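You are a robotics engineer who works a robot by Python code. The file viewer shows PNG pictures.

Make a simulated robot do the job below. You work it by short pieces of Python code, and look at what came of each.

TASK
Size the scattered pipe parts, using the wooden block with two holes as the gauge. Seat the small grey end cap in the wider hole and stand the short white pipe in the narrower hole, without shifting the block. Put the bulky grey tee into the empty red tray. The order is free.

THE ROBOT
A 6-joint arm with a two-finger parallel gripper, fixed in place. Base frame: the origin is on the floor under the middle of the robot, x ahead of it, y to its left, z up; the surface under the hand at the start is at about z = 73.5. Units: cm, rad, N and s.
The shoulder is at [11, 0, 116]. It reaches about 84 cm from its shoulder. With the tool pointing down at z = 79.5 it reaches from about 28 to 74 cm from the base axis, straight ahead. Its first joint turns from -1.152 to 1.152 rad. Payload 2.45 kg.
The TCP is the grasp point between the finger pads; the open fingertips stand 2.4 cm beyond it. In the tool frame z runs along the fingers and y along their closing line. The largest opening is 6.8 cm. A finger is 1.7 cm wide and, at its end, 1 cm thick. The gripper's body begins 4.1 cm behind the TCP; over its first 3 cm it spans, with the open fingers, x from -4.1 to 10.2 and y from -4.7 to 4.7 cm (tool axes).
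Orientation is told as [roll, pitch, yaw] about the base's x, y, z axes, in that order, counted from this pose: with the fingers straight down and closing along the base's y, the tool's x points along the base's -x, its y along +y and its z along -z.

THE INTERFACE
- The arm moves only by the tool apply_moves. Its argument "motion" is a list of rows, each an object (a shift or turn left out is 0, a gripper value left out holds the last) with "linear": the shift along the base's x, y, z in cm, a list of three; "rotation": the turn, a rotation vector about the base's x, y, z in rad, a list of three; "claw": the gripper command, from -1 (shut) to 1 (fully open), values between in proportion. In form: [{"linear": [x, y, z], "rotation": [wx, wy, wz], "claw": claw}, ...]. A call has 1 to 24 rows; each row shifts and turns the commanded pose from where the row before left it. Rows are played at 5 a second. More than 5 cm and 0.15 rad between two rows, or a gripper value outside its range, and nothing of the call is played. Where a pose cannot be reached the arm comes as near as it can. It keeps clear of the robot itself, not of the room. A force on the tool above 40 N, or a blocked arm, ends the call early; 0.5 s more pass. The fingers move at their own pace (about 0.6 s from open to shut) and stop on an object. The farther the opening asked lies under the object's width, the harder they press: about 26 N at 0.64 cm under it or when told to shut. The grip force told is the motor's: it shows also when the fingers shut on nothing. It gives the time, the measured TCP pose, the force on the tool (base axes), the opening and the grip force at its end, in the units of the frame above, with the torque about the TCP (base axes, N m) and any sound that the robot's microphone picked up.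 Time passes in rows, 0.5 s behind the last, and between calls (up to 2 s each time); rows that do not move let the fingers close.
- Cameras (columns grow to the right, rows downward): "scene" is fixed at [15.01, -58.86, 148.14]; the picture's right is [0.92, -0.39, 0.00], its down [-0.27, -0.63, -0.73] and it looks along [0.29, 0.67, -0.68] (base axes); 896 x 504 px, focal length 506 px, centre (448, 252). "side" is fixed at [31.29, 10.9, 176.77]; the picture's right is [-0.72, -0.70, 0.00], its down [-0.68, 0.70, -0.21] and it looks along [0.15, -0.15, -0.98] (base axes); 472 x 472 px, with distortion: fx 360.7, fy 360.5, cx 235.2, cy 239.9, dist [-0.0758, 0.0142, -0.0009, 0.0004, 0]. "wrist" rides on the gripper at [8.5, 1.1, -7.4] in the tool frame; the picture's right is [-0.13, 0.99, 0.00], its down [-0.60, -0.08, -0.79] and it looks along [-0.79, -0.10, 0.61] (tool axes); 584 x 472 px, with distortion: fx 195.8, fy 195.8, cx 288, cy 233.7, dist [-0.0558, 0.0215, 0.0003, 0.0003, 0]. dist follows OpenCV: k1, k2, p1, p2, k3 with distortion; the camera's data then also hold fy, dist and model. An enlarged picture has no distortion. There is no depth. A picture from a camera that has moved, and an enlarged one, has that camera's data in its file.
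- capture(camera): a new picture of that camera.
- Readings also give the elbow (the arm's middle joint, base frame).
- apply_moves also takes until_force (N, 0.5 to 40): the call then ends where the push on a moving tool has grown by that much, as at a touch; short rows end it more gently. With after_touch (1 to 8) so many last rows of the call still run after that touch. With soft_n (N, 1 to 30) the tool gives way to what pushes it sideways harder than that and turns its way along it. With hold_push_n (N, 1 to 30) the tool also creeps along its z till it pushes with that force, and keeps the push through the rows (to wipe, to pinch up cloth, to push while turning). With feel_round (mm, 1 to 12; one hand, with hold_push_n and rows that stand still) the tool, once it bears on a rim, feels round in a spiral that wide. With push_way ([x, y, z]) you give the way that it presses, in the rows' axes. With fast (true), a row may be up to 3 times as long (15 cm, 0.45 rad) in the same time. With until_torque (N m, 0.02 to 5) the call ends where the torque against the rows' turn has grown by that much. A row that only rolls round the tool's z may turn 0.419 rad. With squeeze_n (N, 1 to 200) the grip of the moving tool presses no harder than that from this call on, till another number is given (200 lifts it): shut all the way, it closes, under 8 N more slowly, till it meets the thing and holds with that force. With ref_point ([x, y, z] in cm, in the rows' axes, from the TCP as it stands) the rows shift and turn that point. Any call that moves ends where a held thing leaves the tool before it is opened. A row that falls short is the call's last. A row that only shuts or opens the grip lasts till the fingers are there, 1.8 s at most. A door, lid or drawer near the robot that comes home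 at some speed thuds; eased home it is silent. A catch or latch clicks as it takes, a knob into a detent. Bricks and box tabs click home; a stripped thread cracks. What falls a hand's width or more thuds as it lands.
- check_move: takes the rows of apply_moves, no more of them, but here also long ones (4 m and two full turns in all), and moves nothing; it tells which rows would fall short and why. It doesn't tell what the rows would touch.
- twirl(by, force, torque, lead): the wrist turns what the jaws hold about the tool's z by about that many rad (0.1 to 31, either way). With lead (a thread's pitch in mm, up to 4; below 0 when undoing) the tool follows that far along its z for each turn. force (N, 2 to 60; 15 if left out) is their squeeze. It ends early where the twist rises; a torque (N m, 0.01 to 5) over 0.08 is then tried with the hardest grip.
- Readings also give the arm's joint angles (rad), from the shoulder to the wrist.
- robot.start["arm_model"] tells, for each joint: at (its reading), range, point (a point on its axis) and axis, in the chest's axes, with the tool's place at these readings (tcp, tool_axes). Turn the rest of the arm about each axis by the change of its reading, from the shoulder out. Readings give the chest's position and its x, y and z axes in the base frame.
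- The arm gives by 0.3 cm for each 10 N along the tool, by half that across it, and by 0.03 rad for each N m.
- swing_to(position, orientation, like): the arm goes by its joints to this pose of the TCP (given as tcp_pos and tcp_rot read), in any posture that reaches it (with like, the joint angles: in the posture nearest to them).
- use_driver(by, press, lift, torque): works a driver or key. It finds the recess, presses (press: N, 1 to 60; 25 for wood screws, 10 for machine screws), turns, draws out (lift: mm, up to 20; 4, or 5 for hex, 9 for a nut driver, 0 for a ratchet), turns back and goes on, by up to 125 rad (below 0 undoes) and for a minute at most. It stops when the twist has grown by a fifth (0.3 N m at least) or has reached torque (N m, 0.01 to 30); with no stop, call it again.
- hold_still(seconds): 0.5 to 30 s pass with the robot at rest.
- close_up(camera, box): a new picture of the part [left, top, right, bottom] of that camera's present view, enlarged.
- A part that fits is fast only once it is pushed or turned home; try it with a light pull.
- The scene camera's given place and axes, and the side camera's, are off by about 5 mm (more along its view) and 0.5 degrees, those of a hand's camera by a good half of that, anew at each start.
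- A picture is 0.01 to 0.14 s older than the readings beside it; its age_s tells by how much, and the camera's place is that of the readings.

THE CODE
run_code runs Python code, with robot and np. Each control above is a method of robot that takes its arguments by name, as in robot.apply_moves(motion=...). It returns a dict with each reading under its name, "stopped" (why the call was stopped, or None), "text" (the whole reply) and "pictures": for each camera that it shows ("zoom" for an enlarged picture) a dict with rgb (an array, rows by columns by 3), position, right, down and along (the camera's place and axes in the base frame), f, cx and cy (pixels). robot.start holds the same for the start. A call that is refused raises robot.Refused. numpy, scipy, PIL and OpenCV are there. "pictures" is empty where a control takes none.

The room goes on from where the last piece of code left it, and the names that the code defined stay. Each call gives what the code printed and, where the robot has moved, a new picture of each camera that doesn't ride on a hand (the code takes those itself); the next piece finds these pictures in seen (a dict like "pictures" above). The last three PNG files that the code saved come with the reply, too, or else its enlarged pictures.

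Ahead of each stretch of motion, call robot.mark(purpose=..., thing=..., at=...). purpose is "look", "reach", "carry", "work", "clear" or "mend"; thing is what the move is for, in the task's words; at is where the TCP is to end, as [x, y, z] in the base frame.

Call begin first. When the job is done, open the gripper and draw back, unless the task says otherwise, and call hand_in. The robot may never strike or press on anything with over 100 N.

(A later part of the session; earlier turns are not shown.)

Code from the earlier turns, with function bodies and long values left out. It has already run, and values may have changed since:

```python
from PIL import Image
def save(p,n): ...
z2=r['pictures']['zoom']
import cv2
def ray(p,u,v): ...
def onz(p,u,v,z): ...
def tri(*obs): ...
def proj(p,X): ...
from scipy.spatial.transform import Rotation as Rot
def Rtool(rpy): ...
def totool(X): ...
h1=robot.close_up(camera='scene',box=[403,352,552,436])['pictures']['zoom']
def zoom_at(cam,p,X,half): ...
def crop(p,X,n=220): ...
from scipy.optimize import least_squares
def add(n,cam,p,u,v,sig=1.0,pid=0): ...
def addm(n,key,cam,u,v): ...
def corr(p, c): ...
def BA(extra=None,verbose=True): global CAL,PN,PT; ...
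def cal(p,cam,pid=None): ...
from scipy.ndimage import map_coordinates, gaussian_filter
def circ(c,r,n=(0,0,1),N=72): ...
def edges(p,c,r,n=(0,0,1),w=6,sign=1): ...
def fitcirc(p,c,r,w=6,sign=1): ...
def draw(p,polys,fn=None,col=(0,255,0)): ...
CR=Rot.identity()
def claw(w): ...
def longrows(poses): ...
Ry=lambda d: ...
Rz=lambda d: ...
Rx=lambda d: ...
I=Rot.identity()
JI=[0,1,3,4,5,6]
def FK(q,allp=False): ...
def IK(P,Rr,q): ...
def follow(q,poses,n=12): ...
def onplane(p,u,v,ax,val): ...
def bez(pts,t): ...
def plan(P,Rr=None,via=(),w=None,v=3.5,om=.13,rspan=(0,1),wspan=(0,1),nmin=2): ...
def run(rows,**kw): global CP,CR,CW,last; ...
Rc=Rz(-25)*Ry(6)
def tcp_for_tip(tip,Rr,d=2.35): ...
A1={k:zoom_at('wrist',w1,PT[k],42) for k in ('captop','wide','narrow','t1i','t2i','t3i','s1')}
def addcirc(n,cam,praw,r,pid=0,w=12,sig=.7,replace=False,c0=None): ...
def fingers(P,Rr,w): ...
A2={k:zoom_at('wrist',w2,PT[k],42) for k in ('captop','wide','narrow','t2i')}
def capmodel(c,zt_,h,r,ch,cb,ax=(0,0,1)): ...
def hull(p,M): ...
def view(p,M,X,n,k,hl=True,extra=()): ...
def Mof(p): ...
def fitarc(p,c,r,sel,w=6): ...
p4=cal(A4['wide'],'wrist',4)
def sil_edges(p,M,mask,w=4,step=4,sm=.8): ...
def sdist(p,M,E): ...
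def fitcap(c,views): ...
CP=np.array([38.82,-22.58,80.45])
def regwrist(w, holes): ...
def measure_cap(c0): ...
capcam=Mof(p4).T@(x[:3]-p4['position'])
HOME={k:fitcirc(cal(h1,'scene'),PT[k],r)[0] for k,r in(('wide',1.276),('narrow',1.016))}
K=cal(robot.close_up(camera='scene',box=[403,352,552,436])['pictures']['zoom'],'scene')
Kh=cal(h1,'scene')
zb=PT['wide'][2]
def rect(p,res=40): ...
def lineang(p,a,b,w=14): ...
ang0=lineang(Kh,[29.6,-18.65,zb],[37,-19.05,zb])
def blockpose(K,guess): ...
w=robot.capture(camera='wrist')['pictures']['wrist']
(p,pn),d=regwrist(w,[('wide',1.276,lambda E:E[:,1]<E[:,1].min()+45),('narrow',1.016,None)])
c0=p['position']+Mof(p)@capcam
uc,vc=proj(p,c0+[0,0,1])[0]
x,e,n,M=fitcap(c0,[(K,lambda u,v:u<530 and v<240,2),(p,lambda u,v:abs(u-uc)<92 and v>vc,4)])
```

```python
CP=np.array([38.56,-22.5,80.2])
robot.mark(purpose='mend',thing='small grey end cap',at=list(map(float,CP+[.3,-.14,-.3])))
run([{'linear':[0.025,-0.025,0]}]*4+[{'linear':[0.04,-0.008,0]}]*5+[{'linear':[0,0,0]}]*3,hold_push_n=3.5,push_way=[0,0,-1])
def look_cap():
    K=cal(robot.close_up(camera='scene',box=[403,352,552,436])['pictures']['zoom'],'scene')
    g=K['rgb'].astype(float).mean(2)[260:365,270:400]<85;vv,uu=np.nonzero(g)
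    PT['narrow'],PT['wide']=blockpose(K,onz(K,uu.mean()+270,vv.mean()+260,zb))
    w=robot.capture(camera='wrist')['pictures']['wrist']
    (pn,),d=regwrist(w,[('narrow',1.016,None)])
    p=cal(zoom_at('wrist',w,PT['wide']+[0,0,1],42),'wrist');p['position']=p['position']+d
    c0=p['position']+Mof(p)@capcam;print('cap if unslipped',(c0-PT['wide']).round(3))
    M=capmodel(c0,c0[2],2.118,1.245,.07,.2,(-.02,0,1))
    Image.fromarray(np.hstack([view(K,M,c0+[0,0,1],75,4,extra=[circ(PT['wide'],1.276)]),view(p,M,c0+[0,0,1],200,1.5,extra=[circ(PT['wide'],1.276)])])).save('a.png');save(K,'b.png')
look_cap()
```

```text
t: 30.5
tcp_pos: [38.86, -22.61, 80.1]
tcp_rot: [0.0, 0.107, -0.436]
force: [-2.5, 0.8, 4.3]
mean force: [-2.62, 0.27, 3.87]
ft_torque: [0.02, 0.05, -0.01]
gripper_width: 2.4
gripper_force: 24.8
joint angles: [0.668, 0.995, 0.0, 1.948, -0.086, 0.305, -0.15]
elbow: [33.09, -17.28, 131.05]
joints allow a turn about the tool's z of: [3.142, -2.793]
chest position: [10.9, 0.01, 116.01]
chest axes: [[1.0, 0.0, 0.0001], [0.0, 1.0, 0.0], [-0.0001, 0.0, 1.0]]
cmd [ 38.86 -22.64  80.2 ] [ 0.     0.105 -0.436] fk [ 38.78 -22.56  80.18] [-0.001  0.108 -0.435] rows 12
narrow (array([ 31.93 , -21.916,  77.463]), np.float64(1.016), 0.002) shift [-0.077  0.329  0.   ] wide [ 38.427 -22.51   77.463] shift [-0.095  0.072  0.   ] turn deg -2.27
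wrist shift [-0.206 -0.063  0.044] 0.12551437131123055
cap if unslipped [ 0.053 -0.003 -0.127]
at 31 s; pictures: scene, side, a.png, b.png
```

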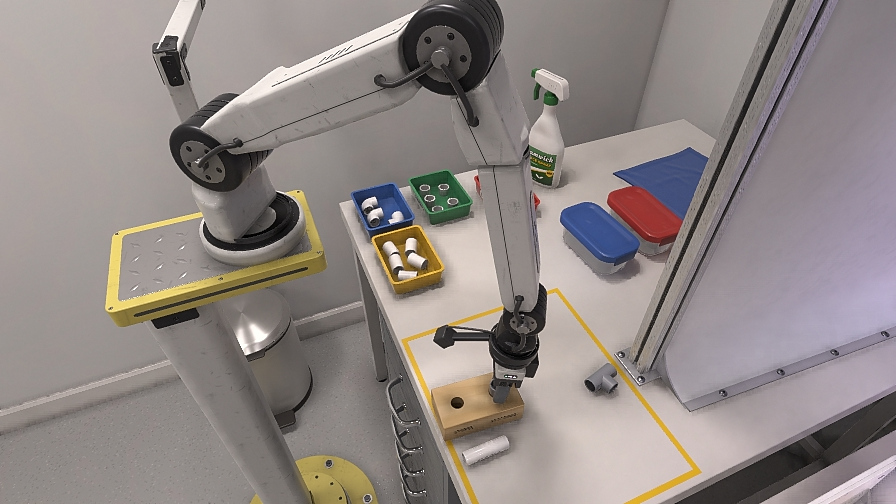

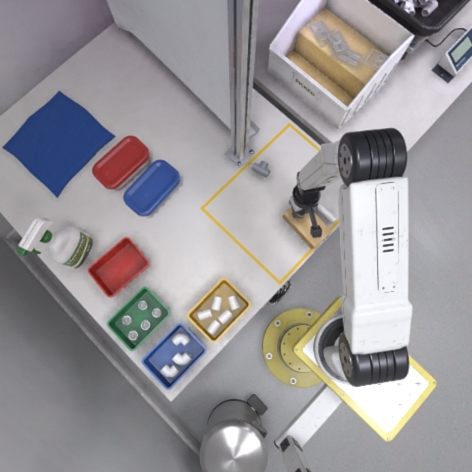

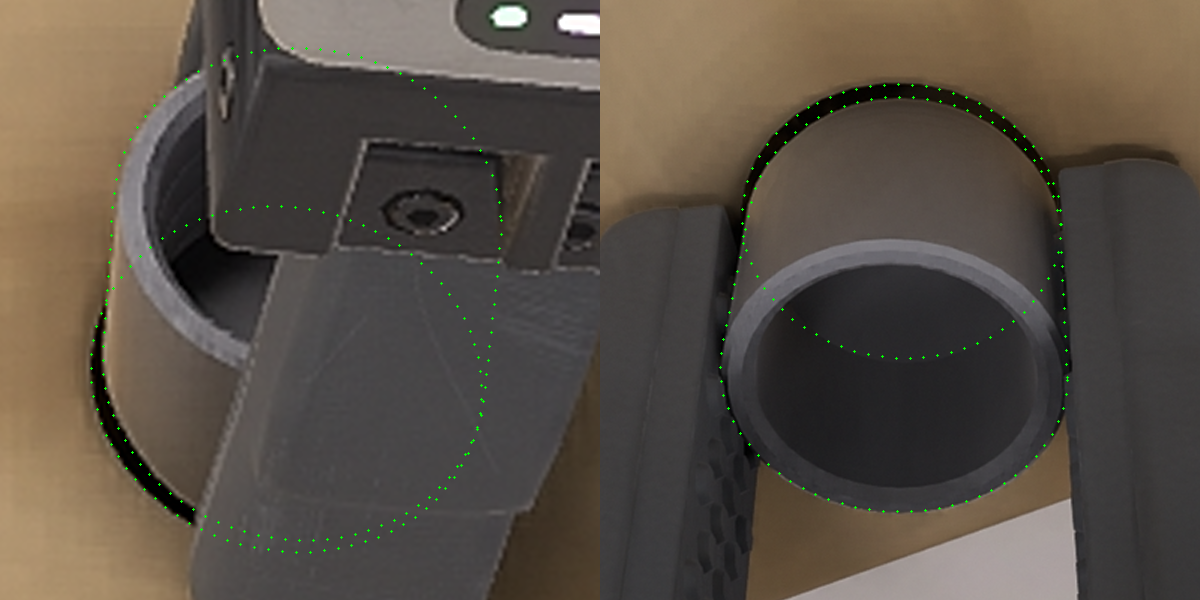

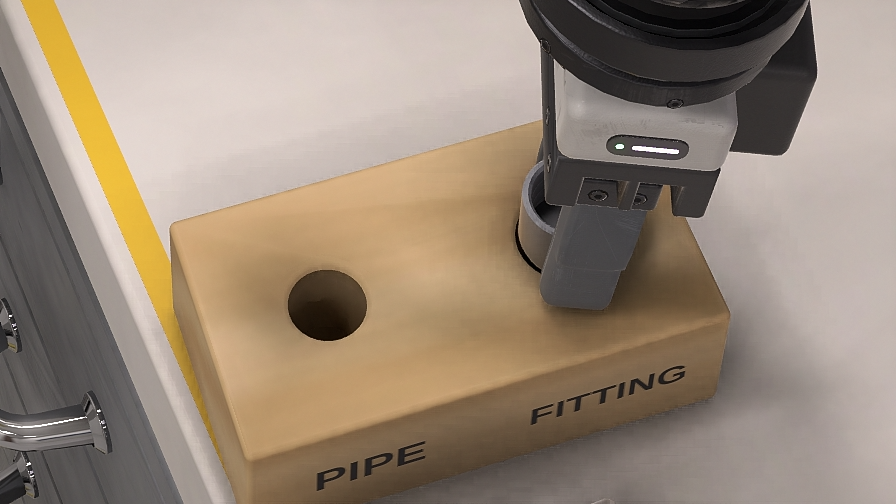

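```python
K=cal(robot.close_up(camera='scene',box=[403,352,552,436])['pictures']['zoom'],'scene')
w=robot.capture(camera='wrist')['pictures']['wrist']
(pn,),d=regwrist(w,[('narrow',1.016,None)])
p=cal(zoom_at('wrist',w,PT['wide']+[0,0,1],42),'wrist');p['position']=p['position']+d
p1=cal(A1['captop'],'wrist',1)
print('camera at first hover',p1['position'],'at grasp',cal(A2['captop'],'wrist',2)['position'],'now',p['position'])
Pnow=np.array([38.8,-22.6,80.18])
F=fingers(Pnow,Rc,2.45);Fs=[np.c_[f[1:3,:2],[zb,zb]] for f in F]
Image.fromarray(np.hstack([view(K,F,PT['wide']+[0,-1,1],100,3,hl=False),view(p,F,PT['wide']+[0,0,1],250,1.2,hl=False)])).save('a.png')
S=cal(robot.close_up(camera='side',box=[265,182,345,262])['pictures']['zoom'],'side');save(S,'b.png')
print([f[1:3].round(2) for f in F])
```

```text
wrist shift [-0.206 -0.064  0.043] 0.13107701591086318
camera at first hover [ 34.12692198 -11.03944329  89.92982734] at grasp [ 34.08224533 -11.05007758  85.26779033] now [ 32.45438786 -18.17074442  88.60369414]
[array([[ 38.32, -21.03,  77.88],
       [ 39.86, -21.74,  77.7 ]]), array([[ 38.75, -20.12,  77.88],
       [ 40.28, -20.83,  77.7 ]]), array([[ 37.29, -23.25,  77.88],
       [ 38.82, -23.96,  77.7 ]]), array([[ 36.87, -24.15,  77.88],
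       [ 38.4 , -24.87,  77.7 ]])]
at 31 s; pictures: a.png, b.png
```

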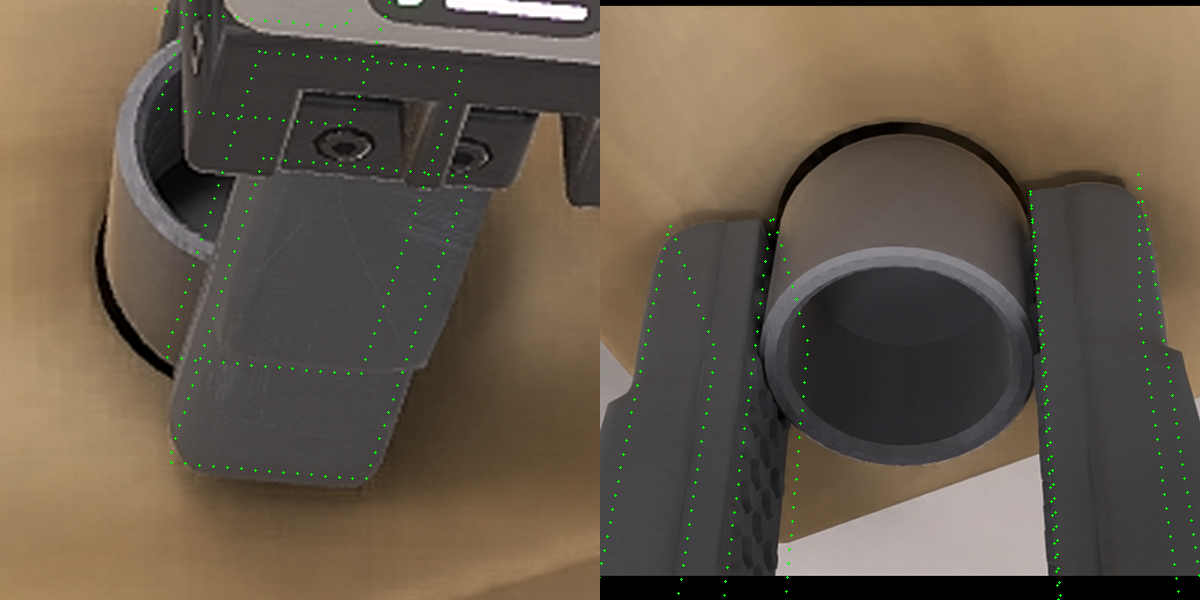

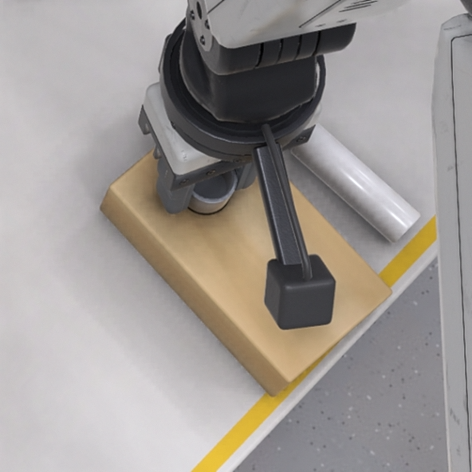

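```python
CP=np.array([38.83,-22.6,80.07])
robot.mark(purpose='clear',thing='small grey end cap',at=[38.8,-22.6,81.3])
run([{'linear':[-0.05,0.01,0.13]},{'linear':[0,0,0]},{'claw':claw(3.2)},{'linear':[0,0,0]},{'linear':[0,0,.4]},{'linear':[0,0,.7]}])
look_cap()
```

```text
t: 32.4
tcp_pos: [39.0, -22.56, 81.18]
tcp_rot: [0.0, 0.107, -0.437]
force: [-0.5, -0.5, -0.2]
ft_torque: [0.01, -0.01, 0.0]
gripper_width: 3.19
gripper_force: 0.0
joint angles: [0.668, 0.962, 0.0, 1.963, -0.08, 0.321, -0.154]
elbow: [32.6, -17.14, 131.89]
joints allow a turn about the tool's z of: [3.142, -2.793]
chest position: [10.91, 0.01, 116.01]
chest axes: [[1.0, 0.0, 0.0], [0.0, 1.0, 0.0], [0.0, 0.0, 1.0]]
cmd [ 38.78 -22.59  81.3 ] [ 0.     0.105 -0.436] fk [ 38.88 -22.62  81.28] [-0.001  0.106 -0.437] rows 6
narrow (array([ 32.025, -21.939,  77.463]), np.float64(1.015), 0.002) shift [0.018 0.306 0.   ] wide [ 38.521 -22.539  77.463] shift [-0.001  0.043  0.   ] turn deg -2.32
wrist shift [-0.101 -0.076 -0.076] 0.13649896397054384
cap if unslipped [ 0.041 -0.001  0.969]
at 32 s; pictures: scene, side, a.png, b.png
```

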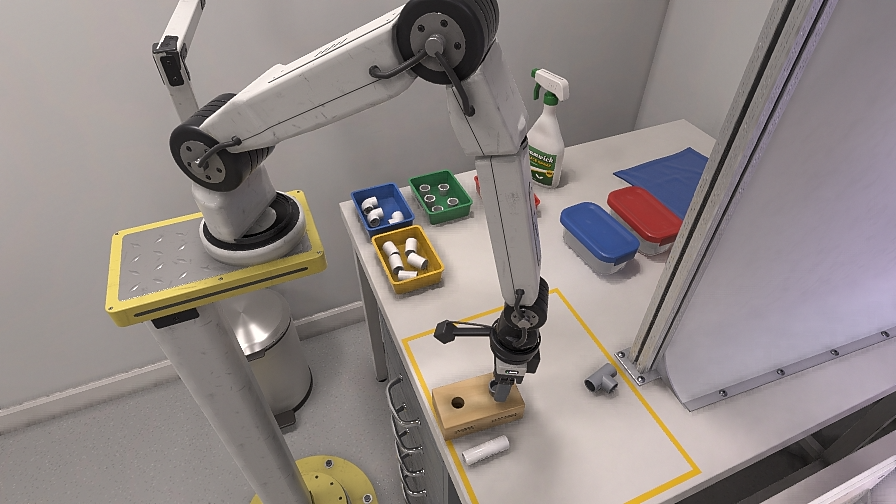

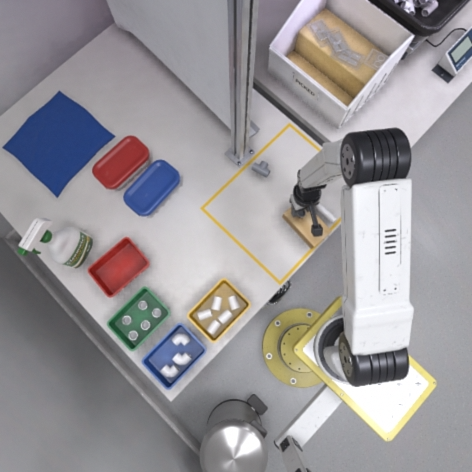

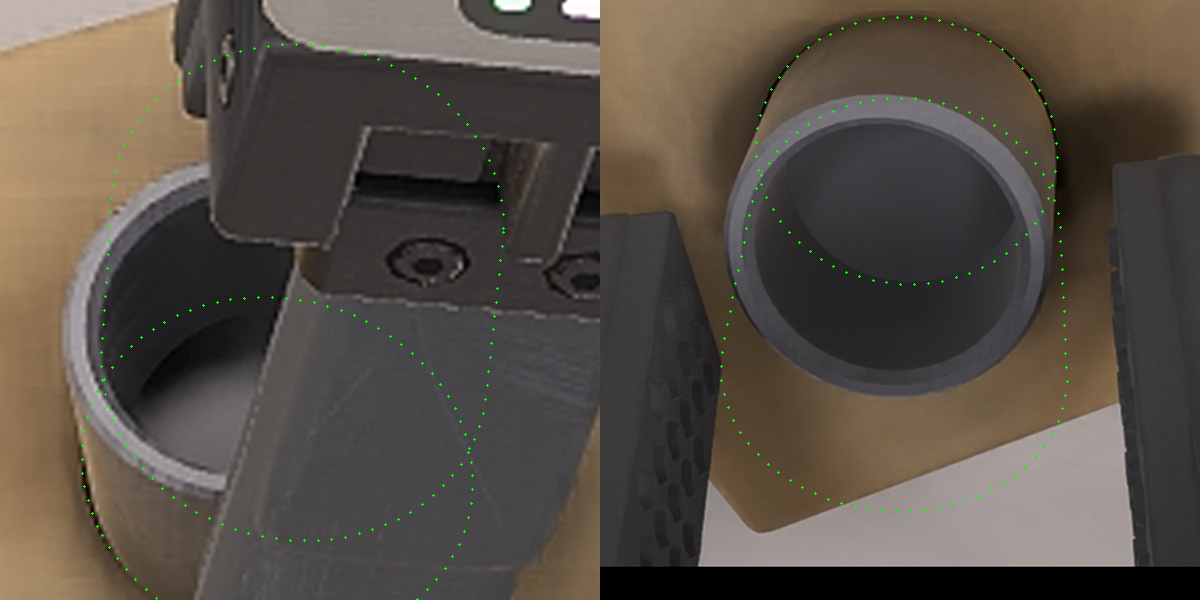

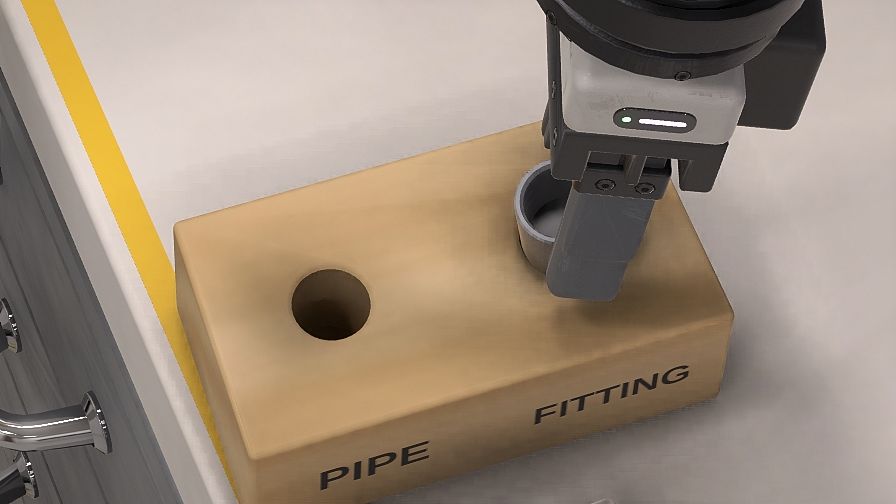

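```python
K=cal(robot.close_up(camera='scene',box=[403,352,552,436])['pictures']['zoom'],'scene')
S=cal(robot.close_up(camera='side',box=[265,182,345,262])['pictures']['zoom'],'side')
w=robot.capture(camera='wrist')['pictures']['wrist']
(pn,),d=regwrist(w,[('narrow',1.016,None)])
p=cal(zoom_at('wrist',w,PT['wide']+[0,0,1],42),'wrist');p['position']=p['position']+d
def fitcap2(x,views,ws=(10,5,2.5)):
    x=np.array(x,float);mod=lambda x:capmodel(x,x[2],2.118,1.245,.07,.2,(x[3],x[4],1))
    for w_ in ws:
        Es=[sil_edges(p,mod(x),m,w_*sc,st) for p,m,st,sc in views];x0=x.copy()
        pw=views[-1][0];ax=np.array([x[3],x[4],1]);ax/=np.linalg.norm(ax)
        Er=edges(pw,x[:3]+2.03*ax,1.245,ax,w=w_,sign=-1);Er=Er[Er[:,1]<Er[:,1].min()+40]
        def f(d):
            y=x0+d-1;a=np.array([y[3],y[4],1]);a/=np.linalg.norm(a)
            return np.r_[np.concatenate([sdist(v[0],mod(y),E) for v,E in zip(views,Es)]),sdist(pw,[circ(y[:3]+2.03*a,1.245,a)],Er)]
        so=least_squares(f,np.ones(5),diff_step=1e-3,loss='cauchy',f_scale=w_/4);x=x0+so.x-1
    return x,np.median(np.abs(so.fun)),mod(x)
c0=PT['wide']+[.08,.01,-.5];uc,vc=proj(p,PT['wide']+[-.2,0,1.6])[0]
x,e,M=fitcap2(np.r_[c0,-.15,-.01],[(K,lambda u,v:u<535 and v<240,2,.6),(p,lambda u,v:v>vc-40,4,1)]);print(x.round(3),e,(x[:3]-PT['wide']).round(3))
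Image.fromarray(np.hstack([view(K,M,c0+[0,0,1],75,3,extra=[M[3]]),view(p,M,c0+[0,0,1.5],180,1.25,extra=[M[2]]),view(S,M,c0+[0,0,1],45,5,extra=[M[3]])])).save('a.png')
```

```text
wrist shift [-0.101 -0.076 -0.076] 0.13066326915276427
[ 38.728 -22.595  77.1    -0.197   0.031] 0.4393321023259844 [ 0.207 -0.056 -0.363]
at 32 s; pictures: a.png
```

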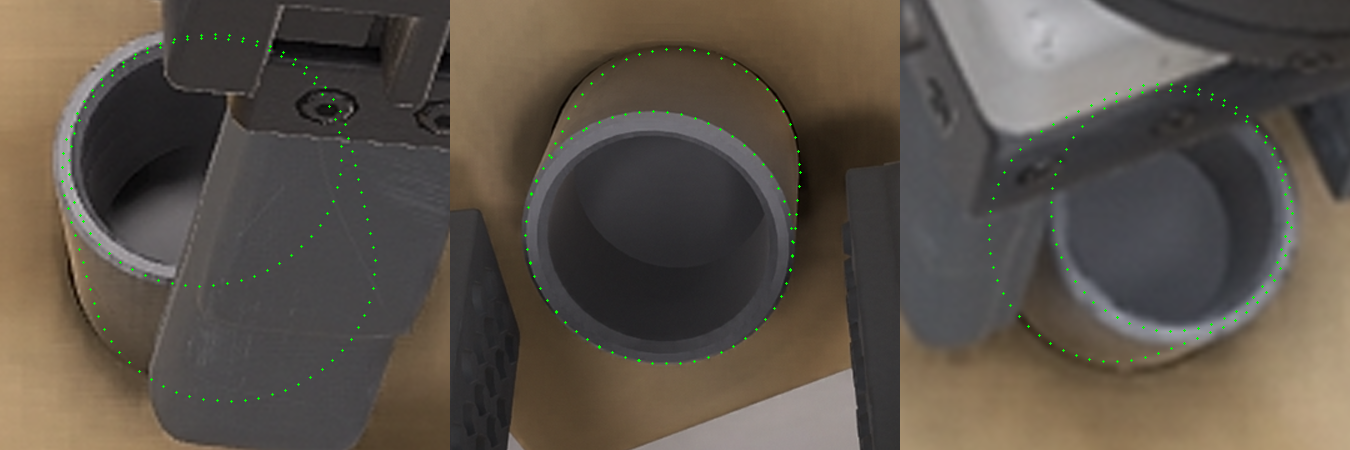

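```python
CP=np.array([38.87,-22.62,81.25])
robot.mark(purpose='mend',thing='small grey end cap',at=list(map(float,CP+[.72,-.12,-.1])))
run([{'linear':[0,0,.5]},{'linear':[0,0,.55]},{'claw':-1}])
run([{'linear':[.12,-.02,-.145]}]*6+[{'linear':[0,0,-.14]}]*2,until_force=5)
look_cap()
```

```text
t: 33.7
tcp_pos: [38.88, -22.56, 82.33]
tcp_rot: [-0.002, 0.107, -0.437]
force: [0.0, 0.6, 0.4]
ft_torque: [-0.01, 0.02, 0.03]
gripper_width: 0.0
gripper_force: 19.5
joint angles: [0.667, 0.93, 0.0, 1.983, -0.077, 0.333, -0.157]
elbow: [32.47, -16.78, 132.7]
joints allow a turn about the tool's z of: [3.142, -2.793]
chest position: [10.91, 0.01, 116.01]
chest axes: [[1.0, 0.0, 0.0], [0.0, 1.0, 0.0], [0.0, 0.0, 1.0]]
cmd [ 38.87 -22.62  82.3 ] [ 0.     0.105 -0.436] fk [ 38.8  -22.52  82.28] [-0.001  0.107 -0.436] rows 3
t: 35.7
tcp_pos: [39.63, -22.65, 81.31]
tcp_rot: [-0.002, 0.107, -0.437]
force: [0.8, 0.0, 0.3]
ft_torque: [0.02, 0.02, 0.01]
gripper_width: 0.0
gripper_force: 19.4
joint angles: [0.658, 0.967, 0.0, 1.944, -0.073, 0.333, -0.15]
elbow: [32.79, -16.7, 131.55]
joints allow a turn about the tool's z of: [3.142, -2.793]
chest position: [10.91, 0.01, 116.01]
chest axes: [[1.0, 0.0, 0.0], [0.0, 1.0, 0.0], [0.0, 0.0, 1.0]]
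cmd [ 39.59 -22.74  81.15] [ 0.     0.105 -0.436] fk [ 39.57 -22.67  81.28] [-0.001  0.104 -0.438] rows 8
narrow (array([ 32.024, -21.939,  77.463]), np.float64(1.016), 0.003) shift [0.017 0.306 0.   ] wide [ 38.52  -22.538  77.463] shift [-0.002  0.044  0.   ] turn deg -2.31
wrist shift [-0.154 -0.115  0.062] 0.14596029427387247
cap if unslipped [ 0.737 -0.047  0.948]
at 36 s; pictures: scene, side, a.png, b.png
```

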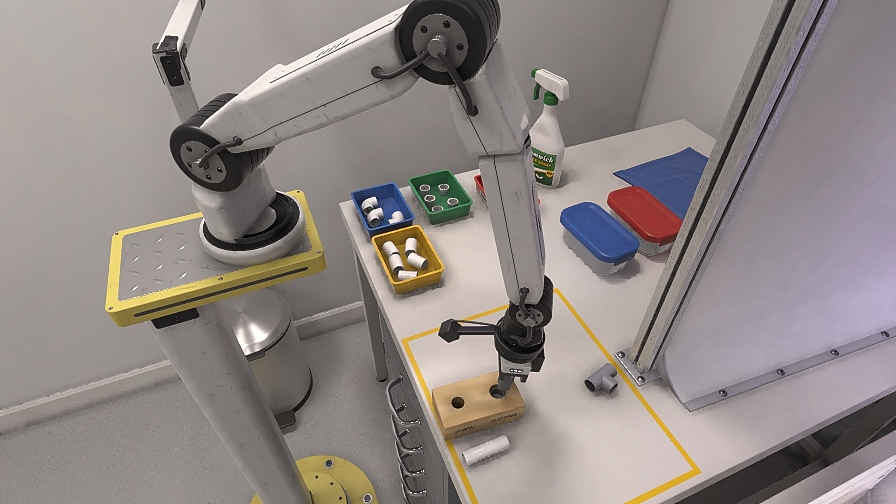

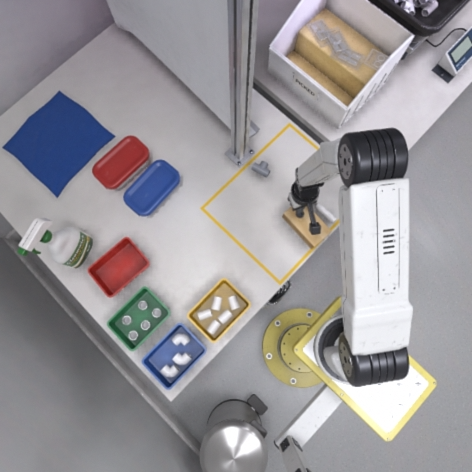

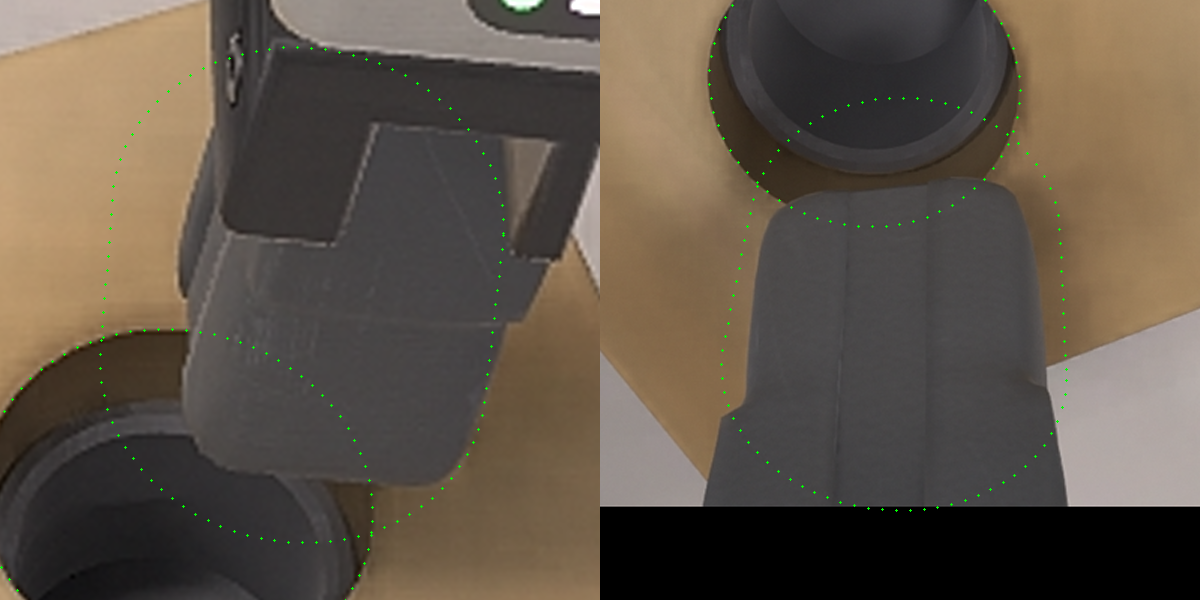

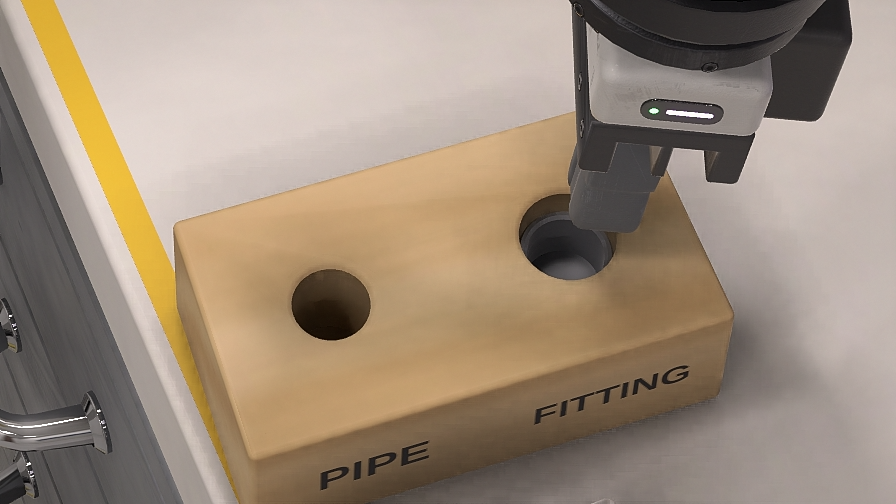

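```python
K=cal(robot.close_up(camera='scene',box=[410,385,559,469])['pictures']['zoom'],'scene')
w=robot.capture(camera='wrist')['pictures']['wrist']
(pn,),d=regwrist(w,[('narrow',1.016,None)])
def wz(w,X,d,half=42):
    p=cal(zoom_at('wrist',w,X,half),'wrist');p['position']=p['position']+d;return p
pw=wz(w,PT['wide'],d)
def pipemodel(a,b,r): return [circ(a,r,b-a),circ(b,r,b-a)]
def fitpipe(a,b,r,views,prior=None,ws=(6,3,2)):
    x=np.r_[a,b,r]
    for w_ in ws:
        Es=[sil_edges(p,pipemodel(x[:3],x[3:6],x[6]),m,w_,3) for p,m in views];x0=x.copy()
        def f(d):
            y=x0+d-1;M=pipemodel(y[:3],y[3:6],y[6])
            return np.r_[np.concatenate([sdist(v[0],M,E) for v,E in zip(views,Es)]),prior(y) if prior else []]
        so=least_squares(f,np.ones(7),diff_step=1e-3,loss='soft_l1',f_scale=.3);x=x0+so.x-1
    return x,np.median(np.abs(so.fun)),[len(E) for E in Es]
al=lambda u,v:True
Z2=cal(z2,'side')
xp,e,n=fitpipe(np.array([29.97,-29.17,74.38]),np.array([36.9,-29.17,74.38]),1.0,[(K,al),(Z2,al)]);print(xp.round(3),e,n)
M=pipemodel(xp[:3],xp[3:6],xp[6]);c=(xp[:3]+xp[3:6])/2
capr=[circ(PT['wide']-[0,0,.9],1.18)]
Image.fromarray(np.vstack([np.hstack([view(K,M,c,160,1.5),view(Z2,M,c,80,3)]),np.hstack([view(K,capr,PT['wide'],80,3),view(pw,capr,PT['wide'],160,1.5)])])).save('a.png')
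```

```text
wrist shift [-0.154 -0.115  0.062] 0.14349139368028396
[ 29.993 -29.128  74.374  36.949 -29.137  74.376   1.007] 0.10823427773016192 [240, 119]
at 36 s; pictures: a.png
```

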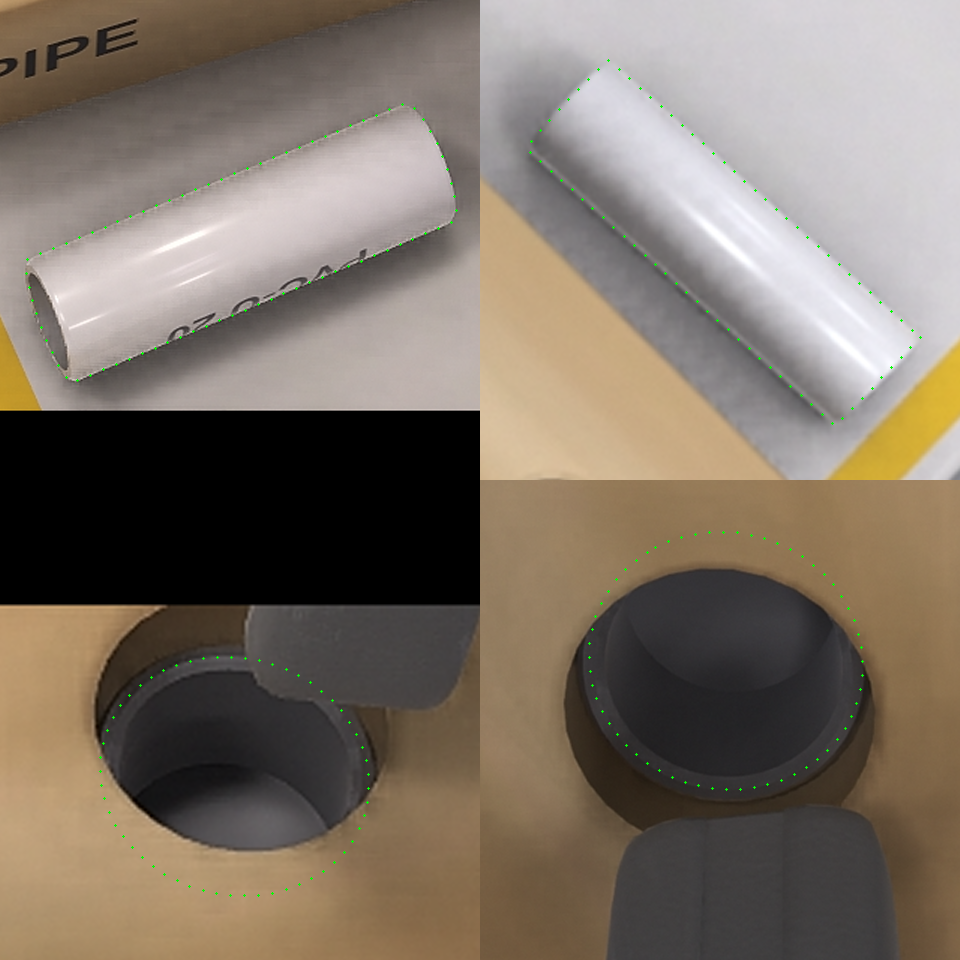

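```python
P=np.array([31.08,-29.1,79.0])
robot.mark(purpose='reach',thing='short white pipe',at=[31.08,-29.1,76.05])
rows=plan(P,I,via=[[37,-25.5,83.5],[31.08,-29.6,84],[31.08,-29.1,82]],w=3.2,v=2.2,om=.08,rspan=(0,.8),wspan=(0.1,.7))
print((CP+np.cumsum([r['linear'] for r in rows],0)).round(1))
run(rows)
w=robot.capture(camera='wrist')['pictures']['wrist']
(pn,),d=regwrist(w,[('narrow',1.016,None)])
pw=wz(w,[31.5,-29.1,75],d,55)
K=cal(robot.close_up(camera='scene',box=[400,395,549,479])['pictures']['zoom'],'scene')
Pm=(FK(last['joint angles'])[0]+last['tcp_pos'])/2;F=fingers(Pm,I,3.2)
draw(pw,F+M,'a.png');draw(K,F+M,'b.png');
```

```text
[[ 39.3 -23.   81.4]
 [ 38.3 -24.   82. ]
 [ 36.9 -25.2  82.6]
 [ 35.4 -26.4  82.9]
 [ 33.8 -27.5  83. ]
 [ 32.2 -28.6  82.5]
 [ 31.2 -29.1  81. ]
 [ 31.1 -29.1  79.5]
 [ 31.1 -29.1  79. ]]
t: 37.8
tcp_pos: [31.21, -29.1, 79.02]
tcp_rot: [0.0, -0.002, 0.0]
force: [-0.4, 0.1, -0.7]
ft_torque: [0.0, 0.01, -0.01]
gripper_width: 3.21
gripper_force: 0.0
joint angles: [0.963, 1.009, 0.0, 2.009, 0.017, 0.122, -0.983]
elbow: [27.29, -23.41, 130.64]
joints allow a turn about the tool's z of: [4.014, -2.094]
chest position: [10.91, 0.01, 116.01]
chest axes: [[1.0, 0.0, 0.0], [0.0, 1.0, 0.0], [0.0, 0.0, 1.0]]
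cmd [ 31.08 -29.1   79.  ] [ 0.  0. -0.] fk [ 31.18 -29.06  79.06] [-0.    -0.003  0.003] rows 9
wrist shift [-0.293 -0.092 -0.023] 0.2712148809235204
at 38 s; pictures: scene, side, a.png, b.png
```

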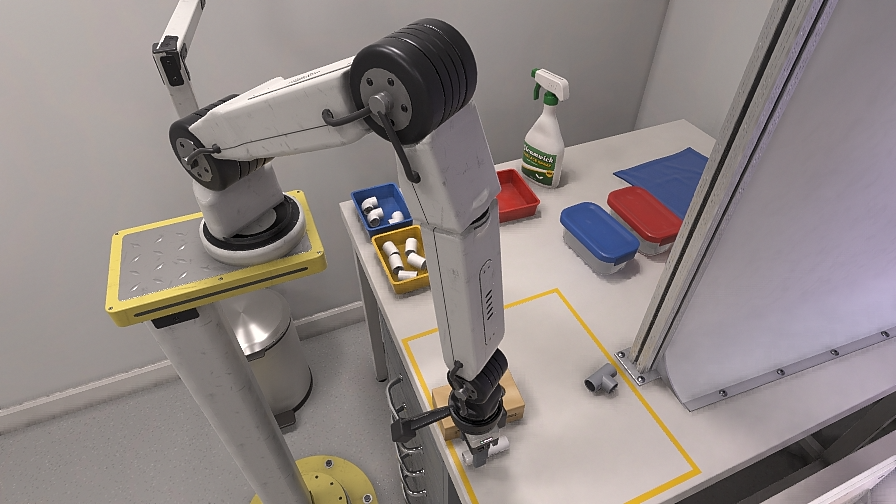

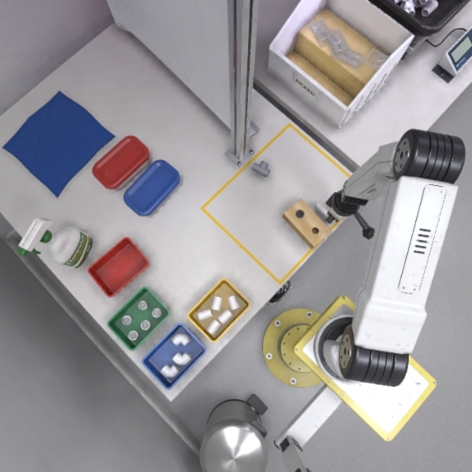

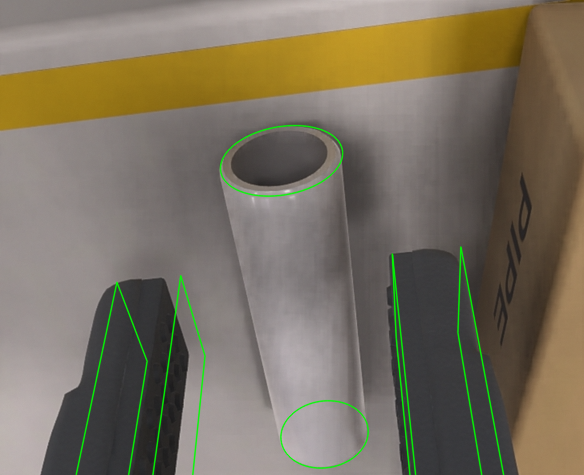

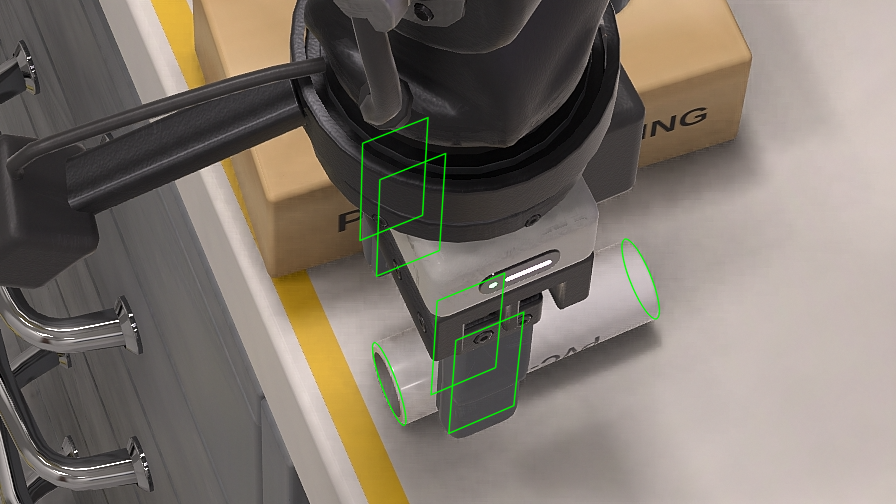

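```python
P=CP+[0,0.05,-2.95]
robot.mark(purpose='reach',thing='short white pipe',at=list(map(float,P)))
run(plan(P,v=1.0)+[{'linear':[0,0,0]},{'claw':-1},{'claw':-1}])
w=robot.capture(camera='wrist')['pictures']['wrist']
(pn,),d=regwrist(w,[('narrow',1.016,None)])
pw=wz(w,[32,-29.1,74.6],d,55)
K=cal(robot.close_up(camera='scene',box=[400,395,549,479])['pictures']['zoom'],'scene')
draw(pw,M,'a.png');draw(K,M,'b.png');
```

```text
t: 40.1
tcp_pos: [31.17, -28.75, 76.21]
tcp_rot: [0.0, -0.002, 0.0]
force: [0.8, 0.3, -0.4]
mean force: [0.08, -0.08, 0.14]
ft_torque: [-0.02, -0.02, -0.01]
gripper_width: 1.92
gripper_force: 25.9
joint angles: [0.965, 1.098, 0.0, 1.96, 0.023, 0.082, -0.986]
elbow: [27.79, -24.08, 128.01]
joints allow a turn about the tool's z of: [4.014, -2.094]
chest position: [10.91, 0.01, 116.01]
chest axes: [[1.0, 0.0, 0.0], [0.0, 1.0, 0.0], [0.0, 0.0, 1.0]]
cmd [ 31.08 -29.05  76.05] [ 0.  0. -0.] fk [ 31.02 -28.96  76.23] [-0.    -0.002 -0.002] rows 7
wrist shift [-0.197 -0.116  0.02 ] 0.31073070878553377
at 40 s; pictures: scene, side, a.png, b.png
```

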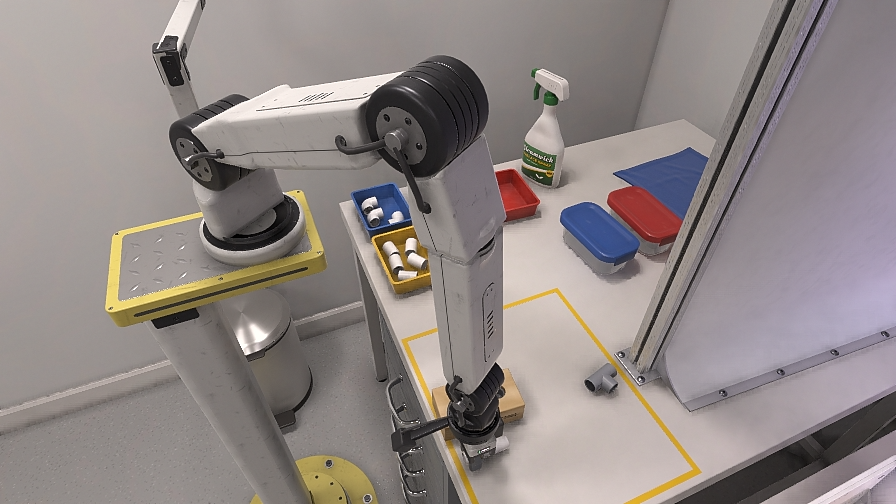

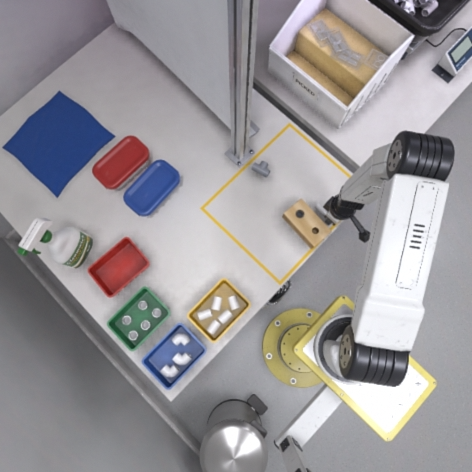

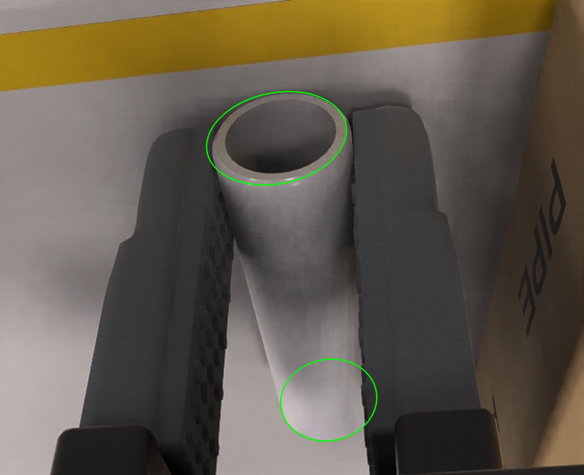

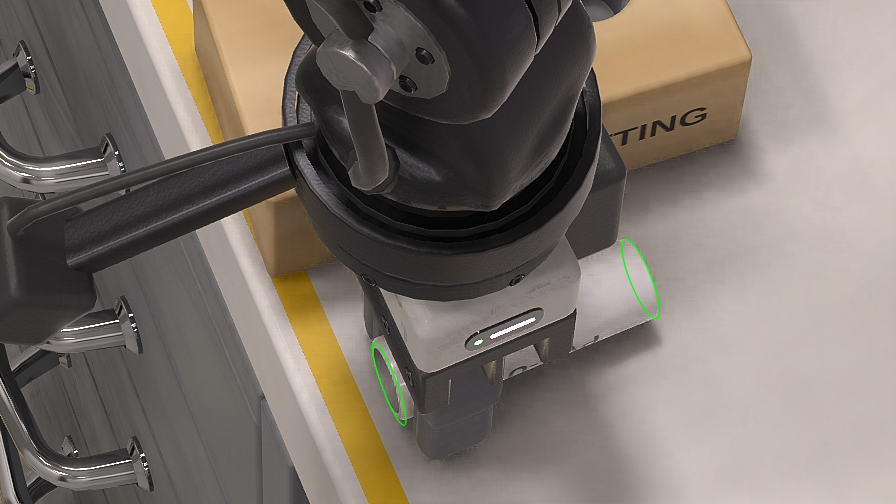

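```python
CP=np.array([30.95,-29.12,76.13])
Eh=np.array([6.0,0,-1.78]);az=np.radians(60);hv=np.array([np.cos(az),np.sin(az),0])
def planE(Et,Rr,via,N,rspan=(0,1)):
    pts=[CP+CR.apply(Eh)]+[np.array(v,float) for v in via]+[np.array(Et,float)]
    tt=np.linspace(0,1,400);B=bez(pts,tt);L=np.r_[0,np.cumsum(np.linalg.norm(np.diff(B,axis=0),axis=1))]
    x=(np.arange(N)+.5)/N;sp=np.minimum(1,np.minimum(x,1-x)/.18);u=np.r_[0,np.cumsum(sp)];u/=u[-1]
    X=bez(pts,np.interp(u*L[-1],L,tt));a=np.clip((u-rspan[0])/(rspan[1]-rspan[0]),0,1);rv=(Rr*CR.inv()).as_rotvec()
    Rs_=[Rot.from_rotvec(rv*k)*CR for k in a];T=np.array([e-r.apply(Eh) for e,r in zip(X,Rs_)])
    return [{'linear':list(map(float,T[i+1]-T[i])),'rotation':list(map(float,rv*(a[i+1]-a[i])))} for i in range(N)],T,Rs_,X
Ri=Rz(60)*Ry(78)
rows,T,Rs_,X=planE(PT['narrow']+.2*hv+[0,0,.9],Ri,[[37,-29.2,81],[36.5,-28.5,83],[32.2,-21.8,82]],19,(.06,.97))
q=np.array(last['joint angles'])[JI]
for t_,r_,e_ in zip(T,Rs_,X):
    q,_=IK(t_,r_,q);print(t_.round(1),'end',e_.round(1),'box',(t_+r_.apply([4.1,0,4.3])).round(1),q.round(2))
print(max(np.linalg.norm(r['rotation']) for r in rows),robot.check_move(motion=rows)['text'])
```

```text
[ 31.  -29.1  76.1] end [ 37.  -29.1  74.4] box [ 35.1 -29.1  80.4] [ 0.97  1.1   1.95  0.    0.09 -0.97]
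[ 31.  -29.1  76.3] end [ 37.  -29.1  74.5] box [ 35.1 -29.1  80.6] [ 0.97  1.1   1.96  0.    0.09 -0.97]
[ 31.  -29.1  76.7] end [ 37.  -29.1  74.9] box [ 35.1 -29.1  81. ] [ 0.97  1.08  1.97  0.    0.09 -0.97]
[ 31.  -29.2  77.6] end [ 36.9 -29.1  75.7] box [ 35.2 -29.   81.8] [ 0.95  1.06  1.98 -0.32  0.12 -0.65]
[ 31.2 -29.4  79.2] end [ 36.9 -29.1  76.7] box [ 35.7 -28.8  82.9] [ 0.9   1.01  1.99 -0.74  0.2  -0.26]
[ 31.4 -29.6  80.7] end [ 36.9 -29.   77.7] box [ 36.2 -28.5  84. ] [ 0.85  0.98  2.   -0.9   0.3  -0.12]
[ 31.6 -29.6  82.1] end [ 36.8 -28.8  78.7] box [ 36.6 -28.   85. ] [ 0.8   0.95  2.01 -0.98  0.4  -0.06]
[ 31.8 -29.4  83.6] end [ 36.6 -28.6  79.6] box [ 36.9 -27.4  85.9] [ 0.75  0.93  2.02 -1.04  0.5  -0.02]
[ 31.9 -29.   84.8] end [ 36.3 -28.1  80.4] box [ 37.  -26.6  86.6] [ 0.69  0.91  2.03 -1.09  0.6   0.  ]
[ 31.9 -28.4  85.8] end [ 35.8 -27.4  81.1] box [ 37.  -25.6  87. ] [ 0.64  0.91  2.05 -1.14  0.69  0.03]
[ 31.9 -27.6  86.6] end [ 35.3 -26.7  81.4] box [ 36.9 -24.4  87.2] [ 0.58  0.91  2.06 -1.17  0.78  0.05]
[ 31.9 -26.7  87. ] end [ 34.8 -25.8  81.5] box [ 36.7 -23.2  87. ] [ 0.52  0.93  2.07 -1.2   0.87  0.07]
[ 31.9 -25.7  87.2] end [ 34.2 -25.   81.5] box [ 36.4 -22.   86.6] [ 0.47  0.96  2.08 -1.23  0.95  0.09]
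[ 31.9 -24.7  87.2] end [ 33.7 -24.2  81.2] box [ 36.1 -20.7  86. ] [ 0.41  1.    2.07 -1.24  1.03  0.1 ]
[ 31.9 -23.7  87. ] end [ 33.2 -23.4  80.9] box [ 35.8 -19.6  85.3] [ 0.35  1.05  2.06 -1.25  1.11  0.11]
[ 32.  -22.8  86.5] end [ 32.7 -22.7  80.3] box [ 35.5 -18.5  84.3] [ 0.3   1.12  2.04 -1.26  1.19  0.11]
[ 32.2 -21.9  85.9] end [ 32.4 -22.1  79.6] box [ 35.1 -17.6  83.1] [ 0.25  1.19  2.01 -1.27  1.27  0.1 ]
[ 32.4 -21.4  85.2] end [ 32.2 -21.8  78.9] box [ 35.  -17.1  82.1] [ 0.21  1.24  1.98 -1.27  1.33  0.09]
[ 32.4 -21.3  84.7] end [ 32.1 -21.8  78.5] box [ 34.9 -17.   81.6] [ 0.21  1.26  1.97 -1.27  1.33  0.09]
[ 32.4 -21.3  84.6] end [ 32.1 -21.8  78.4] box [ 34.9 -17.   81.5] [ 0.21  1.27  1.97 -1.28  1.33  0.09]
0.11704974622344914 every row is in reach
at 40 s; pictures: scene, side
```

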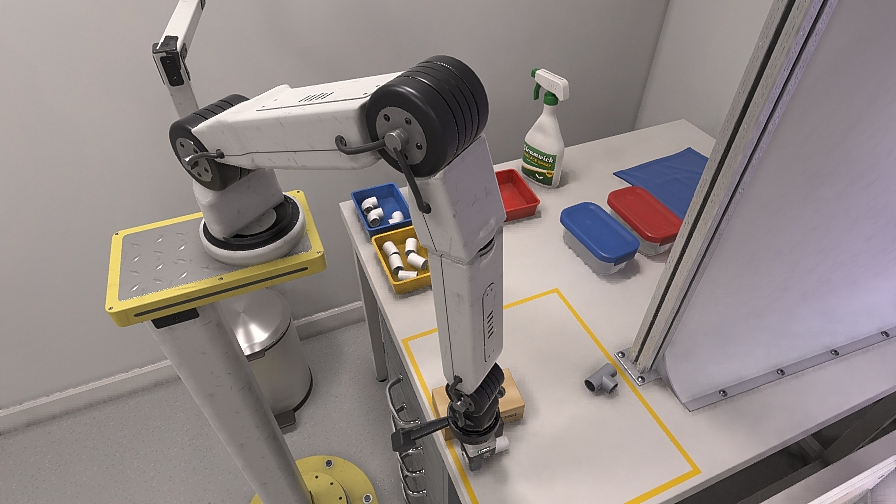

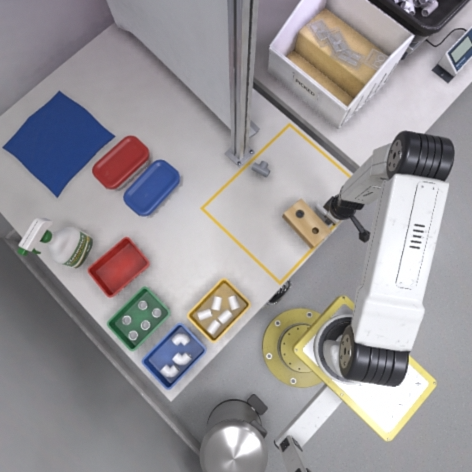

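```python
robot.mark(purpose='carry',thing='short white pipe',at=list(map(float,T[-1])))
run(rows)
def look_pipe(Eg=None,ug=None,cut=None):
    K=cal(robot.close_up(camera='scene',box=[395,345,544,429])['pictures']['zoom'],'scene')
    w=robot.capture(camera='wrist')['pictures']['wrist']
    return K,w
K,w=look_pipe();print({a:b for a,b in w.items() if a in('position','along')})
pw=wz(w,PT['narrow']+[0,0,2],np.zeros(3),60)
E=CP+CR.apply(Eh);Mp=pipemodel(E,E-6.96*CR.apply([1,0,0]),1.0)+[circ(PT['narrow'],1.016),circ(PT['wide'],1.276)]
draw(K,Mp,'a.png');draw(pw,Mp,'b.png');save(w,'c.png')
```

```text
t: 44.3
tcp_pos: [32.54, -21.28, 84.76]
tcp_rot: [0.011, 1.361, 1.057]
force: [-0.6, 0.3, -0.3]
ft_torque: [-0.06, -0.02, 0.0]
gripper_width: 1.92
gripper_force: 26.0
joint angles: [0.208, 1.264, 0.0, 1.969, -1.272, 1.333, 0.087]
elbow: [41.16, -6.44, 122.74]
joints allow a turn about the tool's z of: [2.793, -2.967]
chest position: [10.91, 0.01, 116.01]
chest axes: [[1.0, 0.0, 0.0], [0.0, 1.0, 0.0], [0.0, 0.0, 1.0]]
cmd [ 32.37 -21.34  84.6 ] [0.    1.361 1.047] fk [ 32.34 -21.32  84.72] [0.01  1.361 1.054] rows 19
{'position': array([ 34.28, -16.03,  94.55]), 'along': array([-0.1294, -0.4226, -0.897 ])}
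at 44 s; pictures: scene, side, a.png, b.png, c.png
```

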